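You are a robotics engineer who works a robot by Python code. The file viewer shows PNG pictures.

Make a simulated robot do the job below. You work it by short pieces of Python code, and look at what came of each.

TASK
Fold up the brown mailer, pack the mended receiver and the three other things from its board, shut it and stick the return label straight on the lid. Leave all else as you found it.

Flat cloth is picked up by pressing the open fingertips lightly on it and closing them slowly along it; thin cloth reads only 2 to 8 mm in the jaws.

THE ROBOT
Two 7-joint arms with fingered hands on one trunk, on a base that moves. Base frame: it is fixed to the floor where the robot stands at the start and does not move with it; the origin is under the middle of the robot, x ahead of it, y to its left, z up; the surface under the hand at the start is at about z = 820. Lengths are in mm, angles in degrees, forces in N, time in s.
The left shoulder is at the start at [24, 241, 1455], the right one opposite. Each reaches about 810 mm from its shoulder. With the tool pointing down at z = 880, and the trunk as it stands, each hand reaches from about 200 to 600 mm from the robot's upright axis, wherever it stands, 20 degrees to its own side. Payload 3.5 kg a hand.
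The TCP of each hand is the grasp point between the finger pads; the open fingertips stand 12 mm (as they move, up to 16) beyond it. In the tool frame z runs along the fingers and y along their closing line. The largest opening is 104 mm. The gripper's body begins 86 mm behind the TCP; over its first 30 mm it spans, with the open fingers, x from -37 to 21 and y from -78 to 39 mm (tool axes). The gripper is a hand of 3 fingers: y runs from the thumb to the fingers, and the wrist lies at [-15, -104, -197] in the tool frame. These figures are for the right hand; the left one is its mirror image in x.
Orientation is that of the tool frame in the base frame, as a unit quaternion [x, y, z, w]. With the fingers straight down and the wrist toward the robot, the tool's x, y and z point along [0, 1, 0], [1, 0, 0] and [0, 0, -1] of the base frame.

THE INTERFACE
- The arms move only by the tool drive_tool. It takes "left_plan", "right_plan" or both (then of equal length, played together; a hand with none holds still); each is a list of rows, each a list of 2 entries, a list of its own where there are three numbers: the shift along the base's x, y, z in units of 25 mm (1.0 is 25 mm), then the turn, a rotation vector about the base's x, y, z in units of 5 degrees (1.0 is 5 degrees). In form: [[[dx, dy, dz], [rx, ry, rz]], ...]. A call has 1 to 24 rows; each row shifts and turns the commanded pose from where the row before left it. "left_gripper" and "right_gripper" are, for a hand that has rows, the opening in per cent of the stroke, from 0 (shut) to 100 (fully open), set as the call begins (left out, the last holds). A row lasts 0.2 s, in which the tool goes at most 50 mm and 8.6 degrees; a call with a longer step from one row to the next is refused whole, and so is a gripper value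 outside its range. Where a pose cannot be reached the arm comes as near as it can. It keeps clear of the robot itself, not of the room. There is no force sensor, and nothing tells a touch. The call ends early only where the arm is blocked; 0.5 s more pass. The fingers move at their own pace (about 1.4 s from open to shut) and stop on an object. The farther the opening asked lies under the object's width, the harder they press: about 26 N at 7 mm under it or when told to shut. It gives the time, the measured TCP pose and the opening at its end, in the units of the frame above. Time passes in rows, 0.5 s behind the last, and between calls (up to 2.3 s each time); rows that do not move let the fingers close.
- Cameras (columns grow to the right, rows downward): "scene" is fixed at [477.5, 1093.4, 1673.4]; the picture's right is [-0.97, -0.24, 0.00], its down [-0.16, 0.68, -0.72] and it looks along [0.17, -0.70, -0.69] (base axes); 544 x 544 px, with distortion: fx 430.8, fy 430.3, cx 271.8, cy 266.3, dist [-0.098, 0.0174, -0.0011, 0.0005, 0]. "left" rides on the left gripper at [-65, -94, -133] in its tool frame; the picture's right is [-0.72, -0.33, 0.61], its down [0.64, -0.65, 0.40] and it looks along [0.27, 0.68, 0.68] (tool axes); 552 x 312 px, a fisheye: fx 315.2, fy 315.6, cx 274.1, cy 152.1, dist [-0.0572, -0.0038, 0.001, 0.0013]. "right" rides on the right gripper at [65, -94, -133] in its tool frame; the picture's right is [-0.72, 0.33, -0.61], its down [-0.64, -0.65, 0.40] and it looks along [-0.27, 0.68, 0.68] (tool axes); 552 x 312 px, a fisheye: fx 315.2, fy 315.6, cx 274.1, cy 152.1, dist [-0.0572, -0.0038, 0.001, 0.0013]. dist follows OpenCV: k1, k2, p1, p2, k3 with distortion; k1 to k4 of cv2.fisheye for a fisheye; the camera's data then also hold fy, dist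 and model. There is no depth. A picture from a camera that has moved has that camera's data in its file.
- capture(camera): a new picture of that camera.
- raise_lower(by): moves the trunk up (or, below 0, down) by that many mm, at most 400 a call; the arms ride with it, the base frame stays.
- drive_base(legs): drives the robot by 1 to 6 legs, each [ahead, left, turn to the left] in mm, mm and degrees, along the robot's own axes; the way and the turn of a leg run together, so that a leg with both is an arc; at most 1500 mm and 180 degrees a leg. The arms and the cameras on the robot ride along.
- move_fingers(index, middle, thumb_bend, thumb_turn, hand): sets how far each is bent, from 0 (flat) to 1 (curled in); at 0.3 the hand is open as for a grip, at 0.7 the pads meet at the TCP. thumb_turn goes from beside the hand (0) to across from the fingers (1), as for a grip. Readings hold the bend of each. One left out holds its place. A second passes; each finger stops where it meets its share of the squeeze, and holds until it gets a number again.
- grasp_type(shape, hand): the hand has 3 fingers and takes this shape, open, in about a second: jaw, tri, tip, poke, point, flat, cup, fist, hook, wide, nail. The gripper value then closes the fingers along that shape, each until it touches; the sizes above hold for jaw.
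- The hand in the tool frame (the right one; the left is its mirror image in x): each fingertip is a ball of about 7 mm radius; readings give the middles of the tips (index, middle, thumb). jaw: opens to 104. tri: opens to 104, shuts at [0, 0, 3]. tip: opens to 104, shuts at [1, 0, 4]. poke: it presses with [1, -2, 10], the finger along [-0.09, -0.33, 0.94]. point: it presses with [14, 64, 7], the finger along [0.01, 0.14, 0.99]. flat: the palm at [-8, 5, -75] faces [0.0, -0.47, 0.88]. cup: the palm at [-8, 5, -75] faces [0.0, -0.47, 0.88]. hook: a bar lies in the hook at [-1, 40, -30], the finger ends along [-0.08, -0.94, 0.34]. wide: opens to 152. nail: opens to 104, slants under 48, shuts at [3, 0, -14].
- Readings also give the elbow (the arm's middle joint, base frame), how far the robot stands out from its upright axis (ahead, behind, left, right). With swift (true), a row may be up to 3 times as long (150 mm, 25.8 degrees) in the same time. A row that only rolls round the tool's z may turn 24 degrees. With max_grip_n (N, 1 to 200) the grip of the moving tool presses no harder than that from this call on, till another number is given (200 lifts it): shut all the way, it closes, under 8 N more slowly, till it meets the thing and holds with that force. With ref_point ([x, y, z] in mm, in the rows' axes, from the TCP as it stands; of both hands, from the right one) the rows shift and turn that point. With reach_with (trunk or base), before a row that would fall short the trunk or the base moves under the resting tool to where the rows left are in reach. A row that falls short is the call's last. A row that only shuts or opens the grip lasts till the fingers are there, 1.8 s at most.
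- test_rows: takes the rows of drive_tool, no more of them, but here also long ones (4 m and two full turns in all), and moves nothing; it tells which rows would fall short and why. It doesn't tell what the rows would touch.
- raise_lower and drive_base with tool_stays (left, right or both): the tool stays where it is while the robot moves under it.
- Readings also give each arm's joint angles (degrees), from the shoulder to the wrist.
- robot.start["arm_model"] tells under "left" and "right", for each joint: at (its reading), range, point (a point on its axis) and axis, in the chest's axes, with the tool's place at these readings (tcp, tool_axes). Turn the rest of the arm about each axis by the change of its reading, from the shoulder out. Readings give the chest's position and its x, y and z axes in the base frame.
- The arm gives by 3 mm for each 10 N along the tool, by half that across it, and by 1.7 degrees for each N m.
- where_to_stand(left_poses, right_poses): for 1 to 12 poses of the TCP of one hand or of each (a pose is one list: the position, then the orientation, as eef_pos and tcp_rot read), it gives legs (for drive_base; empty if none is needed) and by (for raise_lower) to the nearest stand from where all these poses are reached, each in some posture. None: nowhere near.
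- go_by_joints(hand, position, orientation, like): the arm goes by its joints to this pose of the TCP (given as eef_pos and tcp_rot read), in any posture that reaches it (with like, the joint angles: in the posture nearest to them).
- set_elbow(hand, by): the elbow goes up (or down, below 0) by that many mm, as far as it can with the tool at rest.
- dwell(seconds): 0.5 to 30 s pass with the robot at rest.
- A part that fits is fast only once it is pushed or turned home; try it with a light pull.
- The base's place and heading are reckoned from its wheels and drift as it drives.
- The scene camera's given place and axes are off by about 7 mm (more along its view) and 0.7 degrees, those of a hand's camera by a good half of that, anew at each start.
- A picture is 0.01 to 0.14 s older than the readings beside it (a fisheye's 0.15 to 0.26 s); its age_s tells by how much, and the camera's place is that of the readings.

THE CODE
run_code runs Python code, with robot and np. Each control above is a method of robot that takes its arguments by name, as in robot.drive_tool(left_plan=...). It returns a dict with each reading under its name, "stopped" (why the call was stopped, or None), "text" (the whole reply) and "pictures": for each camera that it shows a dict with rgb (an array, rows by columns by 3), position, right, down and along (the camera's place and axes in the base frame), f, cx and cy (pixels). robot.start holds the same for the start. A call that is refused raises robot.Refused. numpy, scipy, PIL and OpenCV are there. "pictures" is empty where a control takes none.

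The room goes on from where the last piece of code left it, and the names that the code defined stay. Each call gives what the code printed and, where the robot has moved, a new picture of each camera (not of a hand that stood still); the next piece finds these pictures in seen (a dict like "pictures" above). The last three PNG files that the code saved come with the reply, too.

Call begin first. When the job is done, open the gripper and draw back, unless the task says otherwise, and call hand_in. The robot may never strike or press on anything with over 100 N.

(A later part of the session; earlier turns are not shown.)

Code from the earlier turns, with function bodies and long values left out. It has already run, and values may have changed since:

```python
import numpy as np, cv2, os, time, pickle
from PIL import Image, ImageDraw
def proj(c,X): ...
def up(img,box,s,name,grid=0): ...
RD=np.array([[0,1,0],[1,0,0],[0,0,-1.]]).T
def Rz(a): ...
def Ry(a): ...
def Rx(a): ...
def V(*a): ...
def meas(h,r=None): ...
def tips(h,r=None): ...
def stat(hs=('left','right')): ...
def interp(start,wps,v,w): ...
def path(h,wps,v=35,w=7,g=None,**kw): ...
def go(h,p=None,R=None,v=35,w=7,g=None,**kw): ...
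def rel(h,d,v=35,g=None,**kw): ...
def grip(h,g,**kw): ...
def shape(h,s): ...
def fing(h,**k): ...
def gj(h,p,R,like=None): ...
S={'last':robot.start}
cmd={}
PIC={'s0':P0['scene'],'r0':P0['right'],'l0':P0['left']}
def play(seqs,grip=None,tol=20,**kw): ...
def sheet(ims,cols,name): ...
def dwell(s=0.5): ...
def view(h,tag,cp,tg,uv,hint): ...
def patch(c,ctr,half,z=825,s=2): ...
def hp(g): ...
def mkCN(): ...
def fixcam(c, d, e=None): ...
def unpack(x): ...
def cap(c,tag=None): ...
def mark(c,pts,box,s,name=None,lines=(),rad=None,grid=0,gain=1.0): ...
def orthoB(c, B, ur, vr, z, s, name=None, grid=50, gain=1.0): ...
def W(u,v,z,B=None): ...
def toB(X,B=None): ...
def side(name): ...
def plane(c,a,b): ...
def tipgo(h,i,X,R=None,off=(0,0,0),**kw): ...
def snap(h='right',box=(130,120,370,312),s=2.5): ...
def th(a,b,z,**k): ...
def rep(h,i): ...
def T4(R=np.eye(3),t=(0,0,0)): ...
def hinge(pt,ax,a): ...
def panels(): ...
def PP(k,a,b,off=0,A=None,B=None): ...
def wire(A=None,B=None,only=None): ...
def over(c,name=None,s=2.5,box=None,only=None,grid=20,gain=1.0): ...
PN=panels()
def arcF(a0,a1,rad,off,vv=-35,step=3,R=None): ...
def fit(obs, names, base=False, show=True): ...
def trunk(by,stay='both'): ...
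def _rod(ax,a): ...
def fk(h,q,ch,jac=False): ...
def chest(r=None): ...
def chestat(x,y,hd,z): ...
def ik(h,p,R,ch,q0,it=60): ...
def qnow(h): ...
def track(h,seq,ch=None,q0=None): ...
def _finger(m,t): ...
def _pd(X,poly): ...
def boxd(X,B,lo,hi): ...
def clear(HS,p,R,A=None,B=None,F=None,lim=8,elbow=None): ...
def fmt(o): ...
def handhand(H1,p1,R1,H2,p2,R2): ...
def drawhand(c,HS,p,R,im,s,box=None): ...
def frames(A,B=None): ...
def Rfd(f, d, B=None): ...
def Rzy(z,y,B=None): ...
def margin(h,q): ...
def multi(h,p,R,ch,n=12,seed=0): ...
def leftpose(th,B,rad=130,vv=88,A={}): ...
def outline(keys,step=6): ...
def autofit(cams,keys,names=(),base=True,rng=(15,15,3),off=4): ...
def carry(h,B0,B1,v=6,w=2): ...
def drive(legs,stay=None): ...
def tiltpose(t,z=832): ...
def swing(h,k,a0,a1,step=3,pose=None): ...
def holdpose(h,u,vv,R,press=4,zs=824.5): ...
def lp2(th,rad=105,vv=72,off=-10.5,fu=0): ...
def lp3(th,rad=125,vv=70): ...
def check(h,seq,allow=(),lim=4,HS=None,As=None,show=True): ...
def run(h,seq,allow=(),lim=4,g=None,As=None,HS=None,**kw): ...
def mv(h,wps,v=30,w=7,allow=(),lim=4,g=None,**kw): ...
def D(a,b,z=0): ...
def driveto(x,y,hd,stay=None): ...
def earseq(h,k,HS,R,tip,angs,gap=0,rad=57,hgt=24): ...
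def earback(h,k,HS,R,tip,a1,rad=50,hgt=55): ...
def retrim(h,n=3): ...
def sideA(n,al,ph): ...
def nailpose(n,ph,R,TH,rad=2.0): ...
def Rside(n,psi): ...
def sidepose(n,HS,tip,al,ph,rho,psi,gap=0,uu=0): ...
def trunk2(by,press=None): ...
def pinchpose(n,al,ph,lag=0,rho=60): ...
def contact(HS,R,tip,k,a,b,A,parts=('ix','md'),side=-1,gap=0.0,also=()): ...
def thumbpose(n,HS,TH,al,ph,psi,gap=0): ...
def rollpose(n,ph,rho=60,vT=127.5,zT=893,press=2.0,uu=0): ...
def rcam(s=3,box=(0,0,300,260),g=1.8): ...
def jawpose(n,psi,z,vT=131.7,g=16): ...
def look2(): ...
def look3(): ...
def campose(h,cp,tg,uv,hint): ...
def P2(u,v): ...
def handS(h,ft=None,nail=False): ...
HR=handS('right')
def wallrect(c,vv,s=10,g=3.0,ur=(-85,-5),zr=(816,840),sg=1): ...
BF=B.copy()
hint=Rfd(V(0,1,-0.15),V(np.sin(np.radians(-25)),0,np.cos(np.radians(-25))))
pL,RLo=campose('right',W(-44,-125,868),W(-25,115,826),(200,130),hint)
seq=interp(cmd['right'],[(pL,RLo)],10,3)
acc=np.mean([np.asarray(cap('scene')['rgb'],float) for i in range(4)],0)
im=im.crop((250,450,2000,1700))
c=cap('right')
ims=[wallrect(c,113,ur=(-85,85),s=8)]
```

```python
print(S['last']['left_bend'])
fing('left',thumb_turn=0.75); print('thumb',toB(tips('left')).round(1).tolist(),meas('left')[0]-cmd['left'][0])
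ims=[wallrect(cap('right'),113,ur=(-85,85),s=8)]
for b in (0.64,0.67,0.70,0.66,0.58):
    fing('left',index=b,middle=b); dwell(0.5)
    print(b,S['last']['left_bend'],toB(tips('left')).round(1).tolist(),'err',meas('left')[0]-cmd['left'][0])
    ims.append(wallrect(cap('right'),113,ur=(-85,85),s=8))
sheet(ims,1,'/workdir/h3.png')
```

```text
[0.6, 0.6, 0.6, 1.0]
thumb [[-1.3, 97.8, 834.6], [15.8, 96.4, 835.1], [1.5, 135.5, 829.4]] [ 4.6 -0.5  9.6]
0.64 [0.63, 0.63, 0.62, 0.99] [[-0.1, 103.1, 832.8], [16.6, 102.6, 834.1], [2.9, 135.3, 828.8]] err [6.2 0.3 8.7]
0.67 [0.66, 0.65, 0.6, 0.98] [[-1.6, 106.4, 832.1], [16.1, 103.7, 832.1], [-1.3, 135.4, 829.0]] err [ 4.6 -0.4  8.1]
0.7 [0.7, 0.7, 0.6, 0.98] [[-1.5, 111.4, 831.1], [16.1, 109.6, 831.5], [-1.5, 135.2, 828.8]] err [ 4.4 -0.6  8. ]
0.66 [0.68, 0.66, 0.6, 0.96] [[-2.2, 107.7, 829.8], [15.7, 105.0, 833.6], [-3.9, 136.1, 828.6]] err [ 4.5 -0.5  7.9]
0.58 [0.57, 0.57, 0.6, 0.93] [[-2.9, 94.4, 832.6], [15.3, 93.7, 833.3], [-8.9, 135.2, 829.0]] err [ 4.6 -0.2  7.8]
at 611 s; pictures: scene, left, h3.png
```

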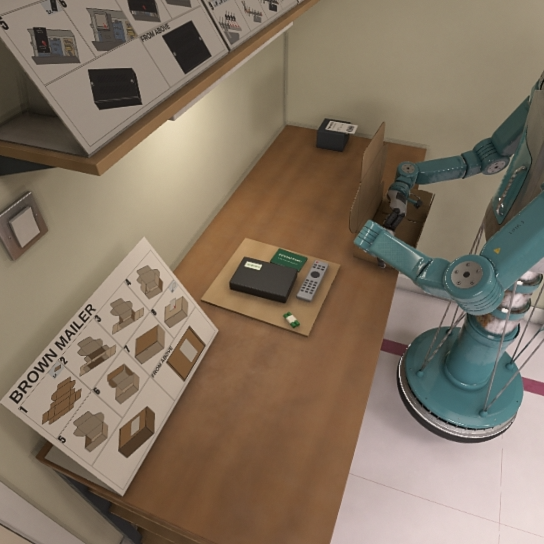

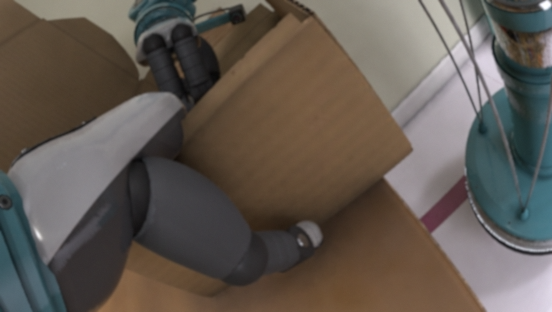

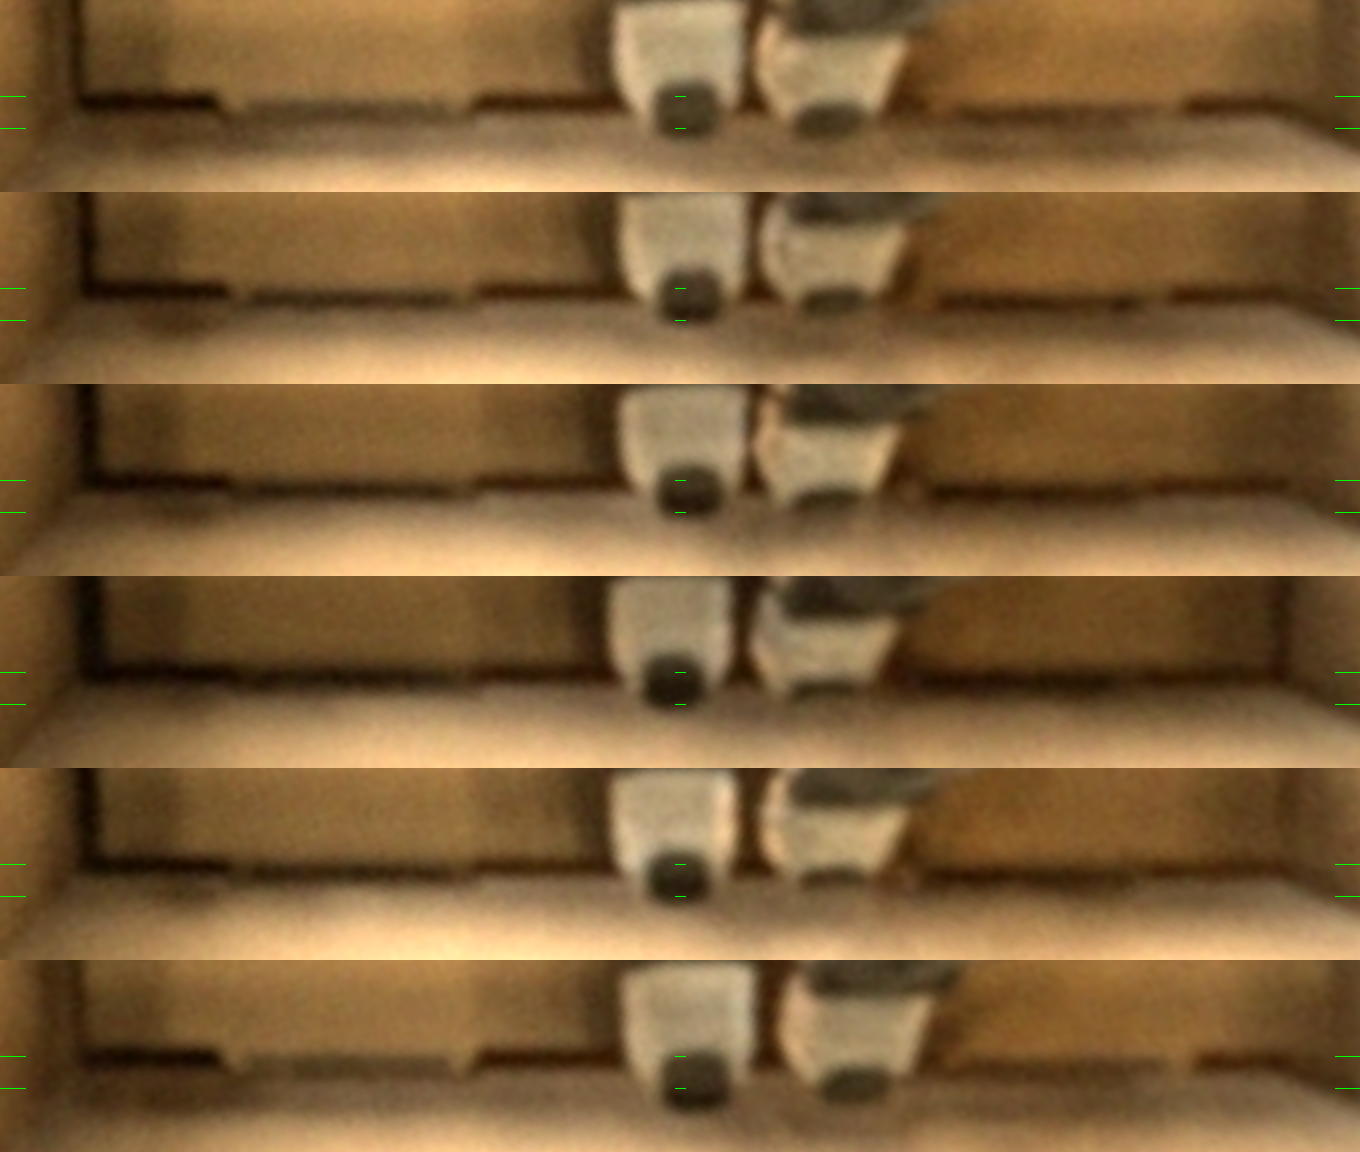

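```python
go('left',W(0,117,852),v=4); fing('left',thumb_turn=1.0); go('left',W(0,118.5,856),Rside('L',0),v=4,w=3,g=26); stat('left')
cl=cap('left'); 
pre=(pL+D(0,-120,15),RLo)
res=[]
for yaw in (0,30,60):
  for uv in ((130,150),(90,120)):
    p,R=campose('right',W(-25,-125,824+160),W(-25,-117,824),uv,Rz(BF[2]+yaw)@Ry(15)@RD)
    q,e,P=ik('right',p,R,chest(),qnow('right'))
    print(yaw,uv,toB(p),'e %.0f m %.0f'%(e,margin('right',q)),np.round(q),fmt(clear(HR,p,R,lim=20,elbow=P[3])))
over(cl,'/workdir/i1.png',2.5,gain=1.4)
```

```text
left p [393.2 165.  856.1] err [ 1.2 -0.4  0.1] a 0.1 w 22.1 jaw q [48, 42, -69, 96, 86, -57, -55] elb [256, 481, 1109]
0 (130, 150) [  -4.1 -194.   825.6] e 0 m 12 [  11.    4.  -13.  105.    2. -103.   16.] th3/oR:2 th3/table:4 ix1/eBR:8 palm/eBR:9 md1/eBR:9 ix1/oR:13 ix2/oR:13 md1/oR:13 md2/oR:13
0 (90, 120) [   0.6 -218.2  839.3] e 0 m 9 [  11.    0.  -12.  106.  -12. -106.    9.] ix1/eBR:5 palm/eBR:7 th3/oR:13 th3/table:15 md1/eBR:17 th3/sR:17
30 (130, 150) [  31.4 -173.4  826.6] e 0 m 20 [ 24.  16. -30.  97.  20. -95.   4.] palm/eBR:-14 ix1/eBR:-12 md1/eBR:-11 palm/B:-5 ix1/B:-3 th3/oR:3 palm/dR:4 md2/eBR:5 wrist/dR:5
30 (90, 120) [  47.1 -192.3  840.6] e 0 m 17 [ 22.  12. -28.  99.   7. -98.  -1.] palm/eBR:-12 ix1/eBR:-11 md1/eBR:-11 md2/eBR:-7 palm/dR:-6 ix2/eBR:1 palm/B:4 ix1/B:10 wrist/dR:12
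60 (130, 150) [  51.9 -137.9  828.4] e 0 m 28 [ 35.  18. -45.  90.  33. -87. -14.] palm/B:-16 wrist/dR:-14 palm/lid:-13 md1/B:-10 palm/dR:-8 md2/B:-6 wrist/lid:-3 ix1/B:-2 md2/eBR:-1
60 (90, 120) [  74.5 -146.8  842.8] e 0 m 27 [ 32.  17. -42.  94.  22. -88. -17.] palm/lid:-17 palm/dR:-15 palm/B:-13 ix1/B:-11 ix2/B:-9 md2/eBR:-8 md3/eBR:-7 wrist/dR:-3 ix2/eBR:-3
at 616 s; pictures: scene, left, i1.png
```

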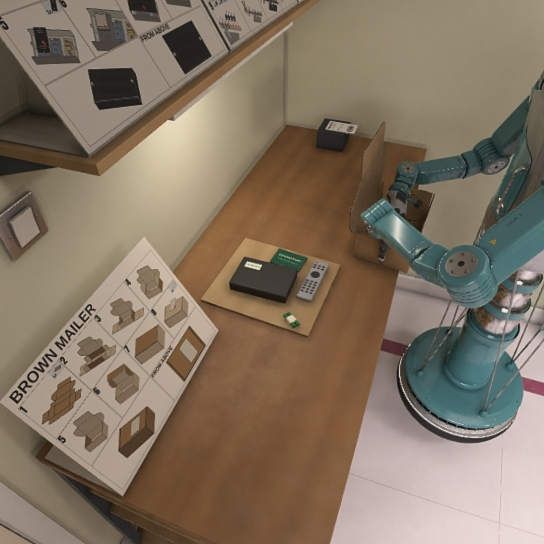

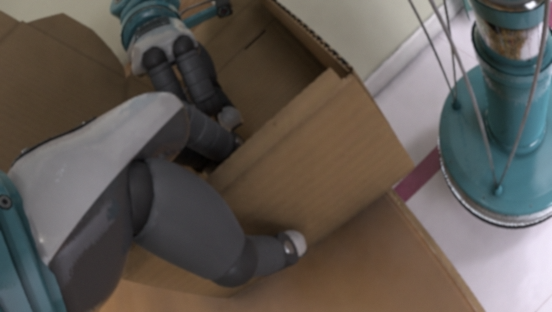

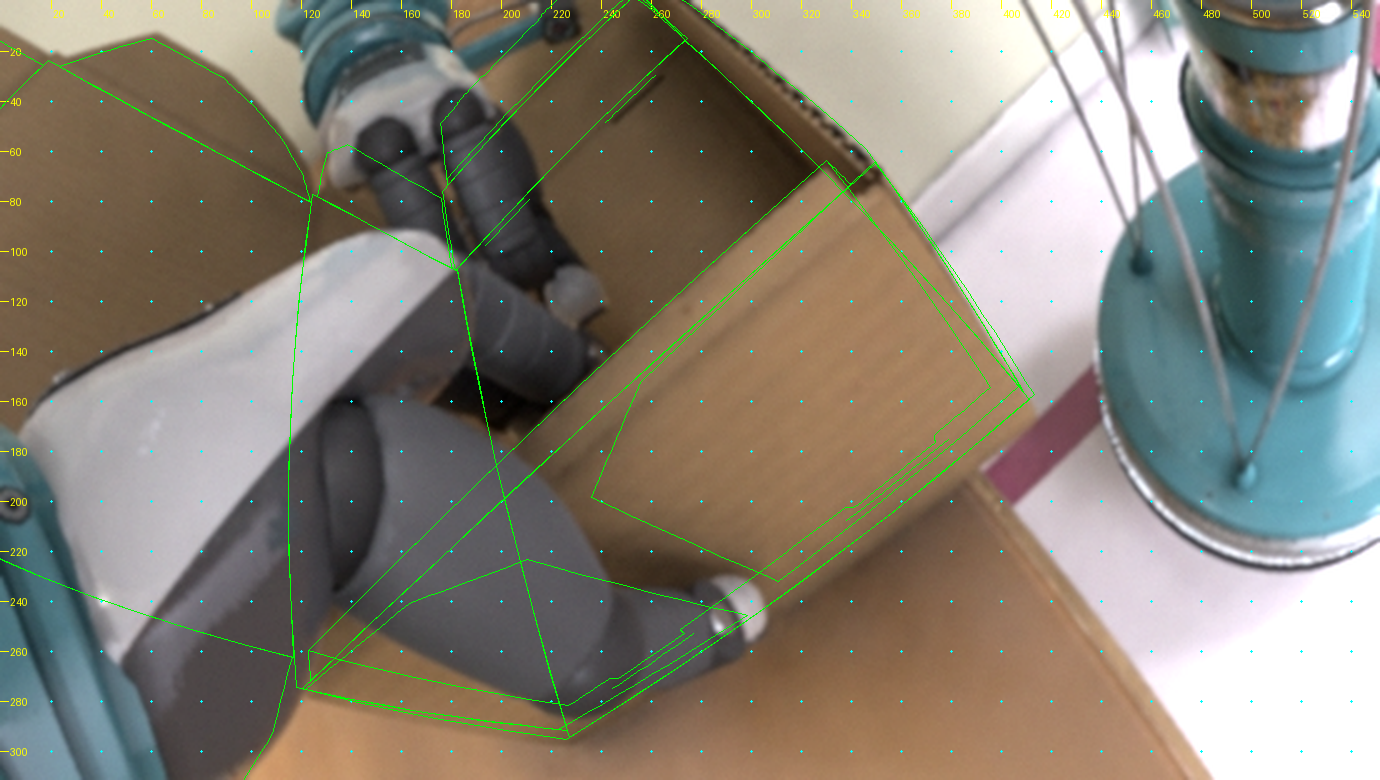

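```python
BF[:2]+=D(-1,3.5)[:2]
p,R=campose('right',W(-35,-120,824+168),W(-35,-117,824),(90,120),Rz(BF[2]-10)@Ry(15)@RD)
wp=[(pL+D(0,-120,10),RLo),(pL+D(0,-260,40),RLo),(pL+D(-25,-330,70),RLo),(W(-10,-300,900),R),(p+D(0,-50,20),R),(p,R)]
seq=interp(cmd['right'],wp,30,7)
if check('right',seq,lim=5):
    play({'right':seq}); dwell(0.6); stat('right')
    c=cap('right','slotR'); c['rgb']=np.mean([np.asarray(cap('right')['rgb'],float) for i in range(4)],0)
    orthoB(c,BF,(-85,15),(-225,-85),824,10,'/workdir/i2.png',grid=10,gain=2.2)
```

```text
right ik 0 margin 2 hands (54, 'md1', 'md1') | 
right p [ 300.6 -159.4  852.4] err [-0.4 -0.4  2.1] a 0.2 w 0.0 fist q [23, 28, -42, 112, 18, -112, 54] elb [94, -294, 1022]
at 625 s; pictures: scene, right, left, i2.png
```

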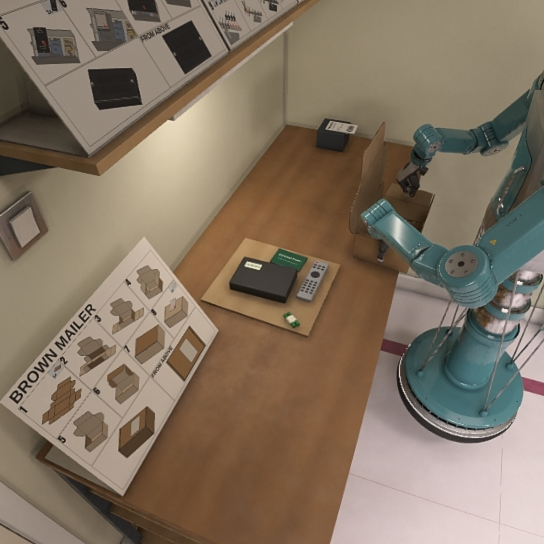

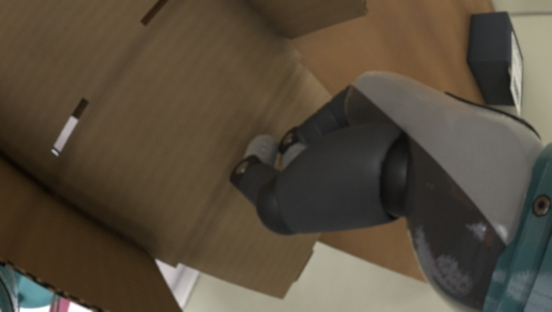

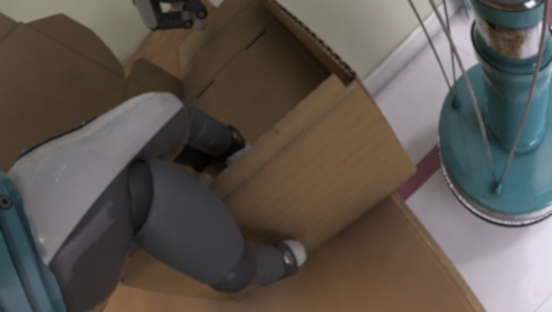

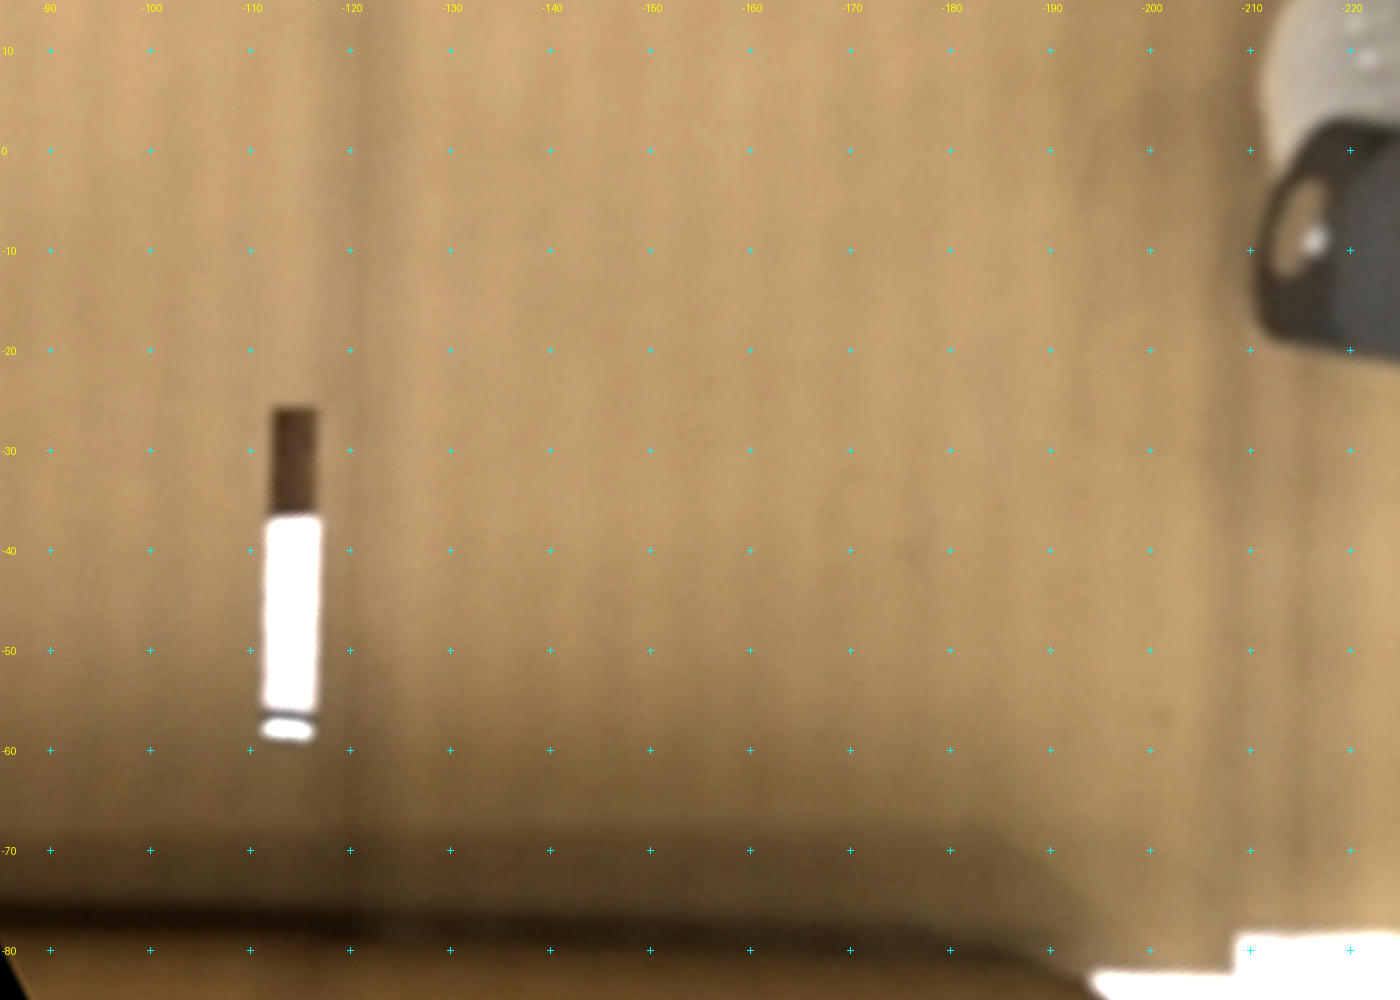

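```python
c=PIC['slotR']; cl=cap('left')
# refine model: strip 6.5, slot at 117
for n,s in (('L',1),('R',-1)):
    m=lambda L:[(a,b*s) for a,b in L]
    PN['s'+n]=('o'+n,(0,211*s,0),(s,0,0),m([(-76,211),(-76,217.6),(76,217.6),(76,211)]))
    PN['i'+n]=('s'+n,(0,217.6*s,0),(s,0,0),m([(-76,217.6),(-74,302.6),(-56,302.6),(-55,305.8),(-29,305.8),(-28,302.6),(28,302.6),(29,305.8),(55,305.8),(56,302.6),(74,302.6),(76,217.6)]))
def P2(u,v): return proj(c,W(u,v,824))[0]
obs=[(c,P2(-25.7,-114.5),'base',-25.5,-117),(c,P2(-59,-113.8),'base',-58.5,-117),(c,P2(-82,-208.7),'oR',-81,-211),(c,(143,24),'base',25.5,-117)]
A,B=fit(obs,[],base=True)
over(cl,'/workdir/j1.png',2.5,gain=1.4); print(toB(tips('left')))
```

```text
{} [371.   54.2 -11.5] res [0.6 1.2 1.  1. ]
[[ -3.9  94.2 852.1]
 [ 13.2  94.3 852.1]
 [  2.1 137.2 852.8]]
at 625 s; pictures: j1.png
```

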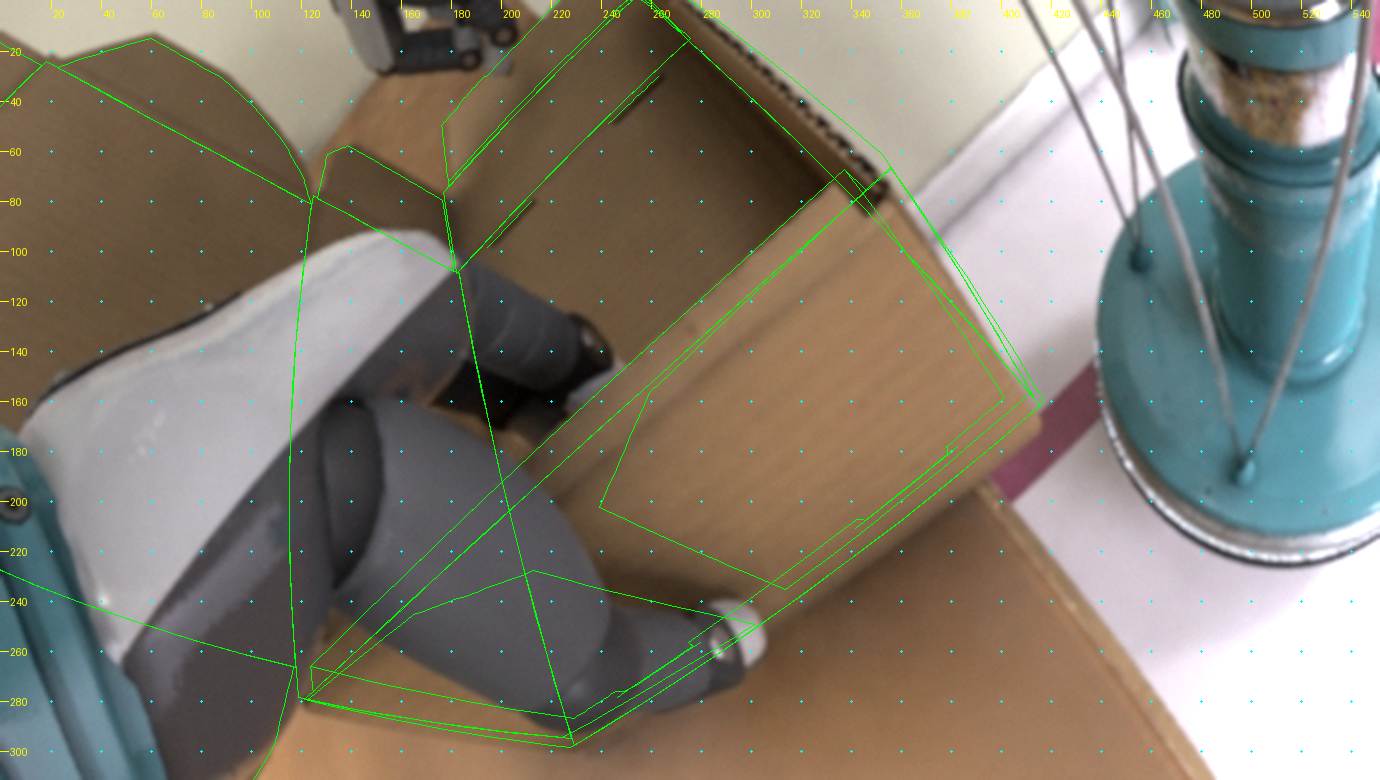

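```python
rel('right',V(0,0,60)+D(0,-20)); 
go('left',W(0,120.5,856),Rside('L',0),v=4,w=3)
grip('left',0,max_grip_n=12); dwell(1.0); print(toB(tips('left')).round(1).tolist())
B0=BF.copy(); B1=V(392,42,-8.0)
carry('left',B0,B1,v=5,w=1); BF=B1.copy(); dwell(0.6); stat('left'); print(toB(tips('left')).round(1).tolist())
shape('right','jaw'); grip('right',60)
cl=cap('left'); over(cl,'/workdir/j2.png',2.5,gain=1.4); over(cap('right'),'/workdir/j3.png',2.5,gain=1.4)
```

```text
[[-5.1, 112.6, 852.8], [11.0, 112.5, 853.3], [0.5, 132.2, 854.1]]
left p [408.8 160.9 856.4] err [ 0.  -0.4  0.4] a 0.2 w 9.3 jaw q [49, 41, -68, 93, 86, -57, -54] elb [263, 471, 1111]
[[-6.5, 113.1, 854.2], [11.0, 110.7, 853.1], [1.4, 131.7, 853.7]]
at 633 s; pictures: scene, right, left, j2.png, j3.png
```

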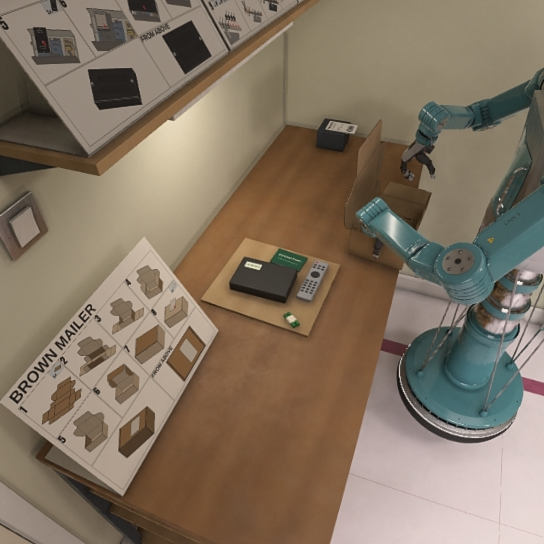

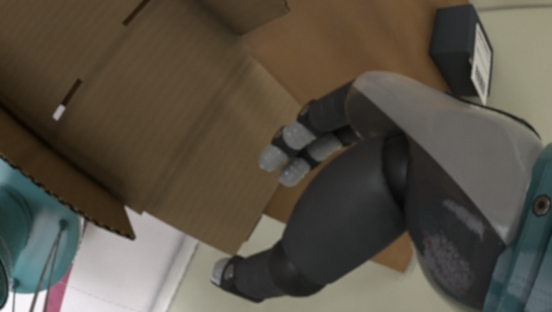

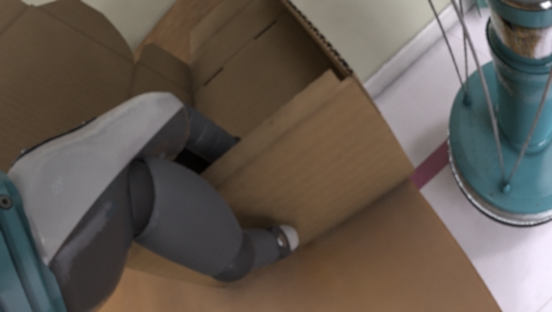

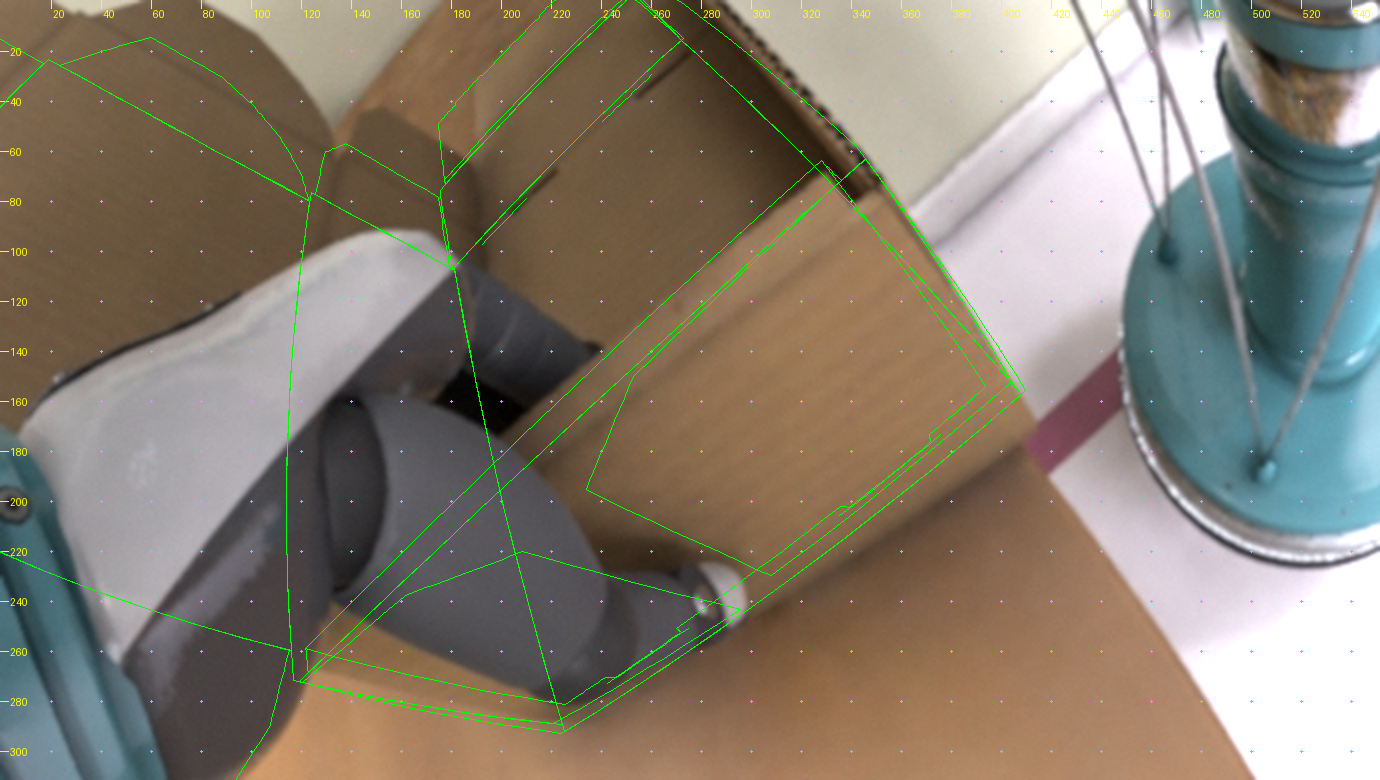

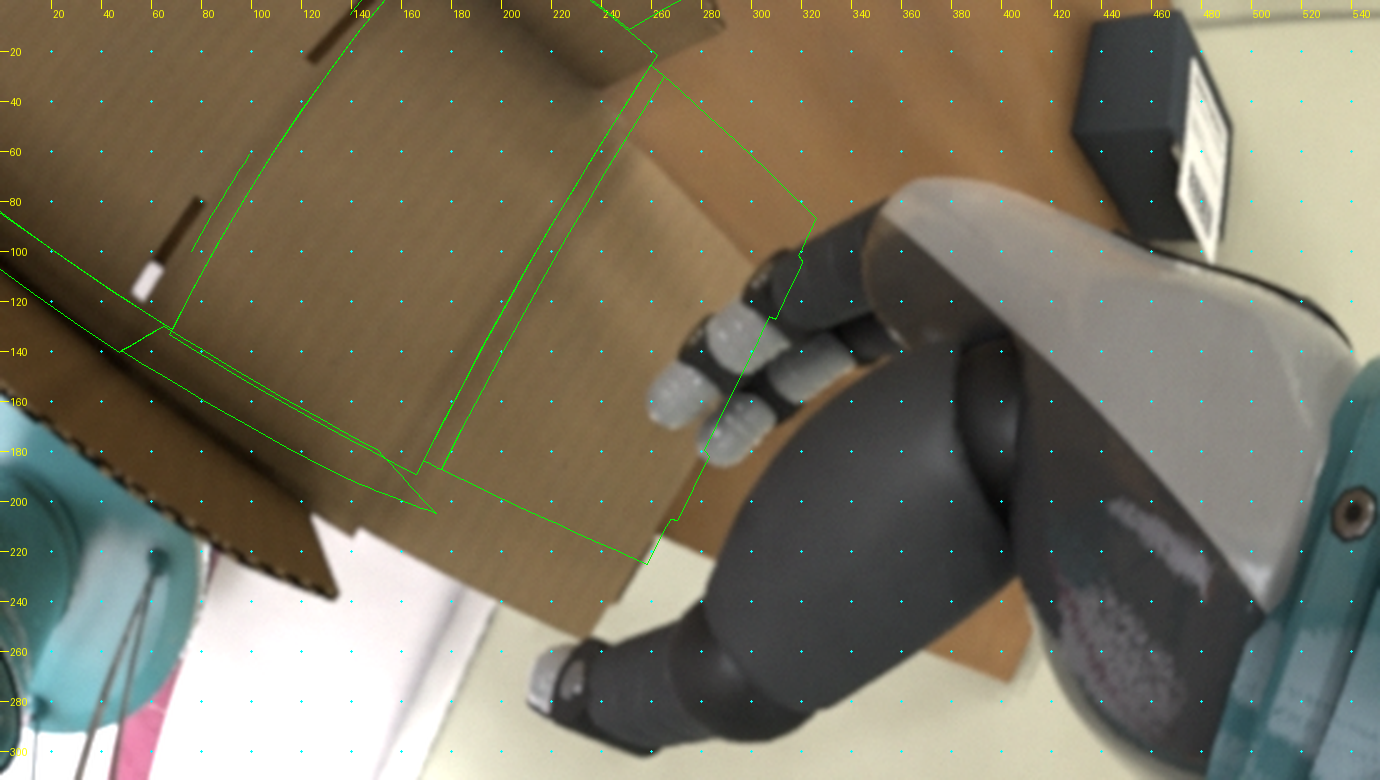

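```python
c=cap('right'); cl=cap('left')
obs=[(c,(80,80),'base',-25.5,-117),(c,(55,119.5),'base',-58.5,-117),(c,(124,24),'base',25.5,-117),(c,(140,214),'oR',-81,-211),(c,(234,256),'iR',-74,-302.6),(cl,(413,169),'oL',-81,123.5)]
A,B=fit(obs,[],base=True); BF=B.copy()
sheet([over(cl,None,2,gain=1.4),over(c,None,2,gain=1.4)],1,'/workdir/j4.png')
hp=holdpose('right',5,-25,Rz(BF[2])@Rx(22)@RD,3.5)
wp=[(W(-5,-150,930),hp[1]),(hp[0]+V(0,0,60),hp[1]),(hp[0]+V(0,0,10),hp[1])]
seq=interp(cmd['right'],wp,30,7); print(check('right',seq,lim=3)); print(toB(tips('left')))
```

```text
{} [384.1  44.8 -13.1] res [0.9 0.9 0.5 0.9 0.8 0.7]
right ik 0 margin 7 hands (88, 'ix3', 'md1') | md3/base:7 th3/base:7 md3/table:9 th3/table:9
True
[[ -8.4 111.2 854.2]
 [  9.3 110.4 853.1]
 [ -3.5 130.6 854.6]]
at 633 s; pictures: j4.png
```

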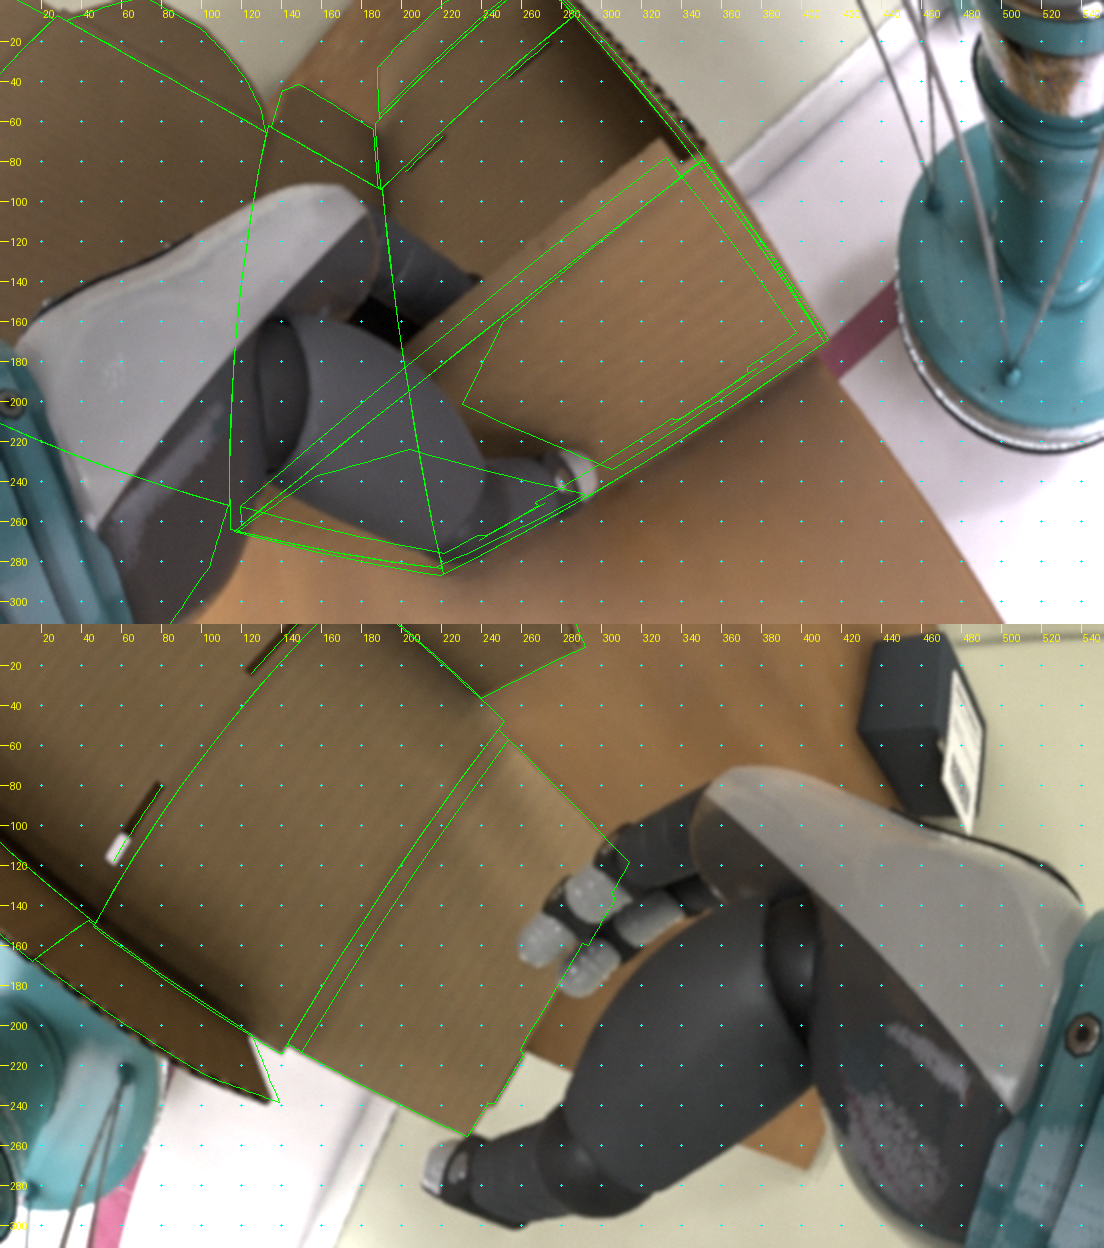

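```python
Rh=Rz(BF[2])@Rx(15)@RD
wp=[(W(-5,-150,930),Rh),(W(0,-80,880),Rh),(W(5,-80,848),Rh)]
mv('right',wp,lim=3)
N_,C_,r_=handS('right'); X=toB(cmd['right'][0]+C_@Rh.T); k=np.argmax(X[:,0]+r_); print(N_[k],X[k],r_[k])
du=78.2-(X[k,0]+r_[k])+22
rel('right',D(du,0),v=5); dwell(0.5); rel('right',D(-12,0),v=8); dwell(0.6)
c=cap('right'); cl=cap('left'); up(np.clip(c['rgb']*1.7,0,255),None,2.5,'/workdir/j5.png',grid=20); up(np.clip(cl['rgb']*1.4,0,255),None,2.5,'/workdir/j6.png',grid=20)
```

```text
right ik 0 margin 6 hands (138, 'cam', 'palm') | md3/base:10
md1 [  56.4 -101.   878. ] 9.0
at 640 s; pictures: scene, right, j5.png, j6.png
```

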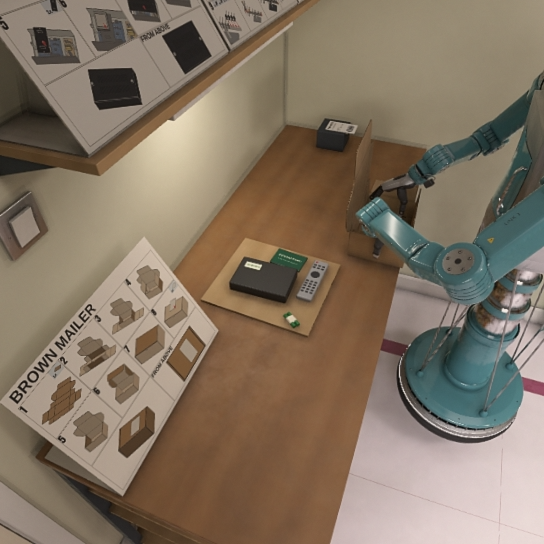

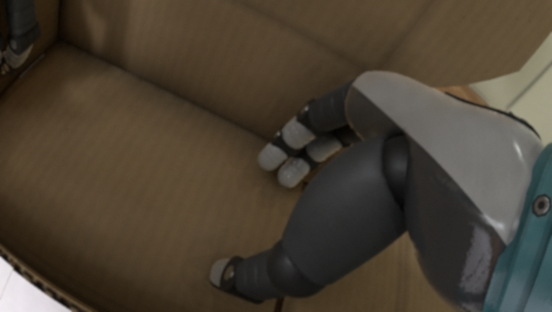

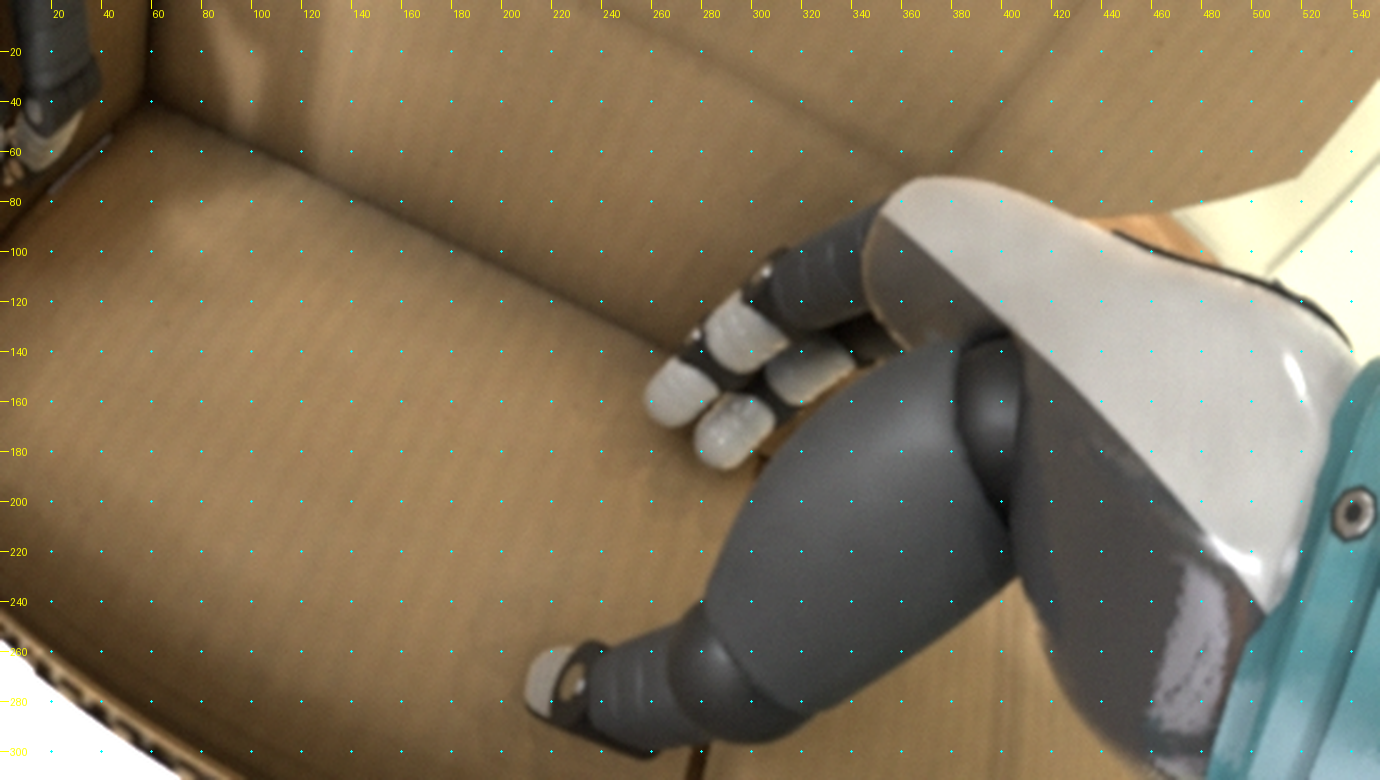

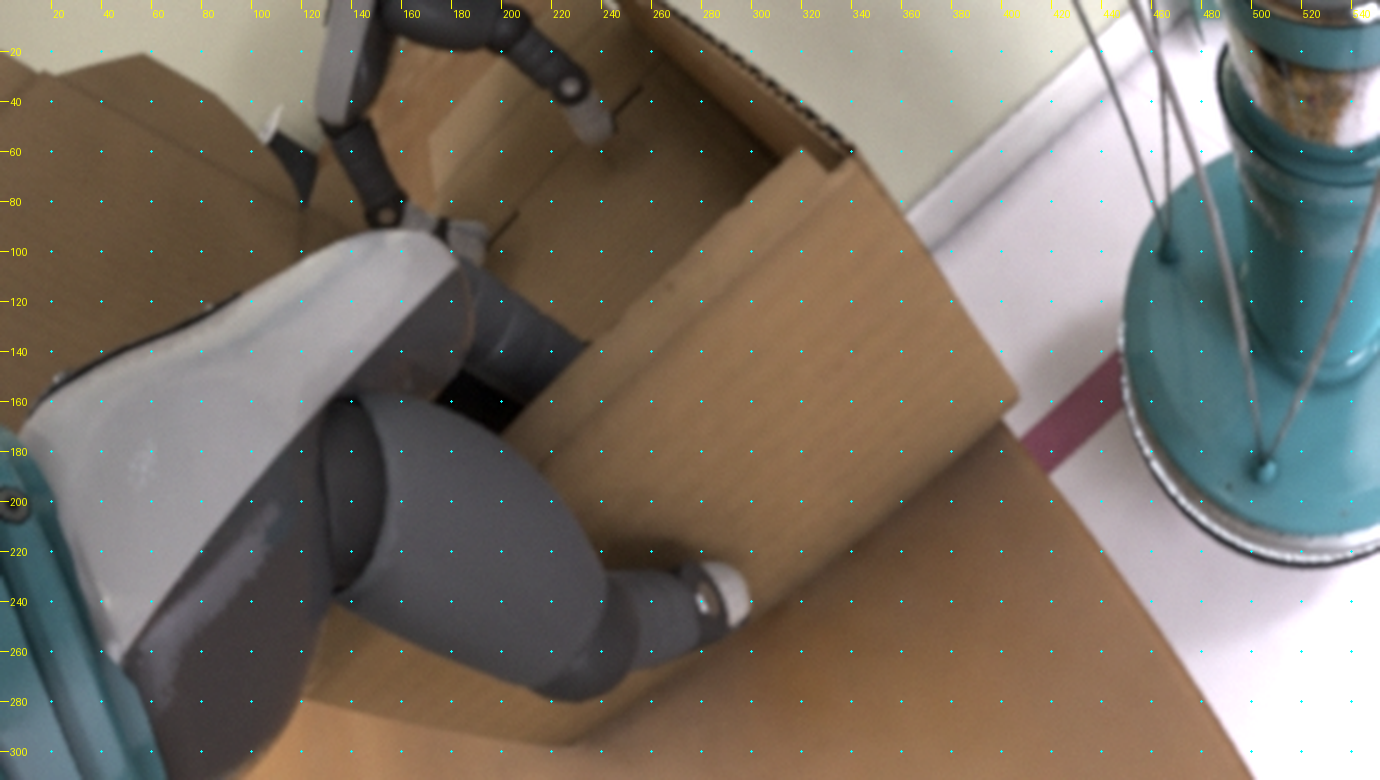

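```python
obs=[(cl,(407,158.5),'oL',-81,123.5),(cl,(229,297),'oL',81,123.5),(cl,(256,35),'base',-58.5,-117),(cl,(206.5,85),'base',25.5,-117),(c,(180,92),'base',(78.2,-100),(78.2,100)),(c,(281,298),'base',-25.5,-117)]
A,B=fit(obs[:5],[],base=True); BF=B.copy()
hp=holdpose('right',5,-25,Rz(BF[2])@Rx(22)@RD,3.5)
mv('right',[(hp[0]+V(0,0,12),hp[1])],lim=3); retrim('right'); go('right',hp[0]+V(0,0,6),v=4); print(meas('right')[0]-cmd['right'][0]); go('right',*hp,v=4); stat(); dwell(0.5)
c=cap('right'); cl=cap('left'); sheet([over(cl,None,2,gain=1.4),over(c,None,2,gain=1.7)],1,'/workdir/j7.png'); print(toB(tips('left')))
```

```text
{} [397.9  43.9  -6.1] res [1.6 4.9 1.2 1.  3.7]
right ik 0 margin 34 hands (97, 'ix3', 'md1') | md3/base:9 th3/base:9 md3/table:12 th3/table:12
trim [ 0.1  0.9 -0.4]
[-0.3 -1.6 -1.4]
left p [408.8 161.  854.9] err [ 0.  -0.3 -1.1] a 0.3 w 8.4 jaw q [49, 41, -68, 93, 86, -57, -54] elb [263, 471, 1111]
right p [401.4  21.  837.4] err [ 0.4 -1.5  4.1] a 0.7 w 62.2 jaw q [25, 24, -60, 105, 1, -58, 73] elb [102, -268, 1011]
[[ -7.9 109.1 851.9]
 [  7.9 109.4 853.2]
 [ -1.5 128.9 853.4]]
at 644 s; pictures: scene, right, j7.png
```

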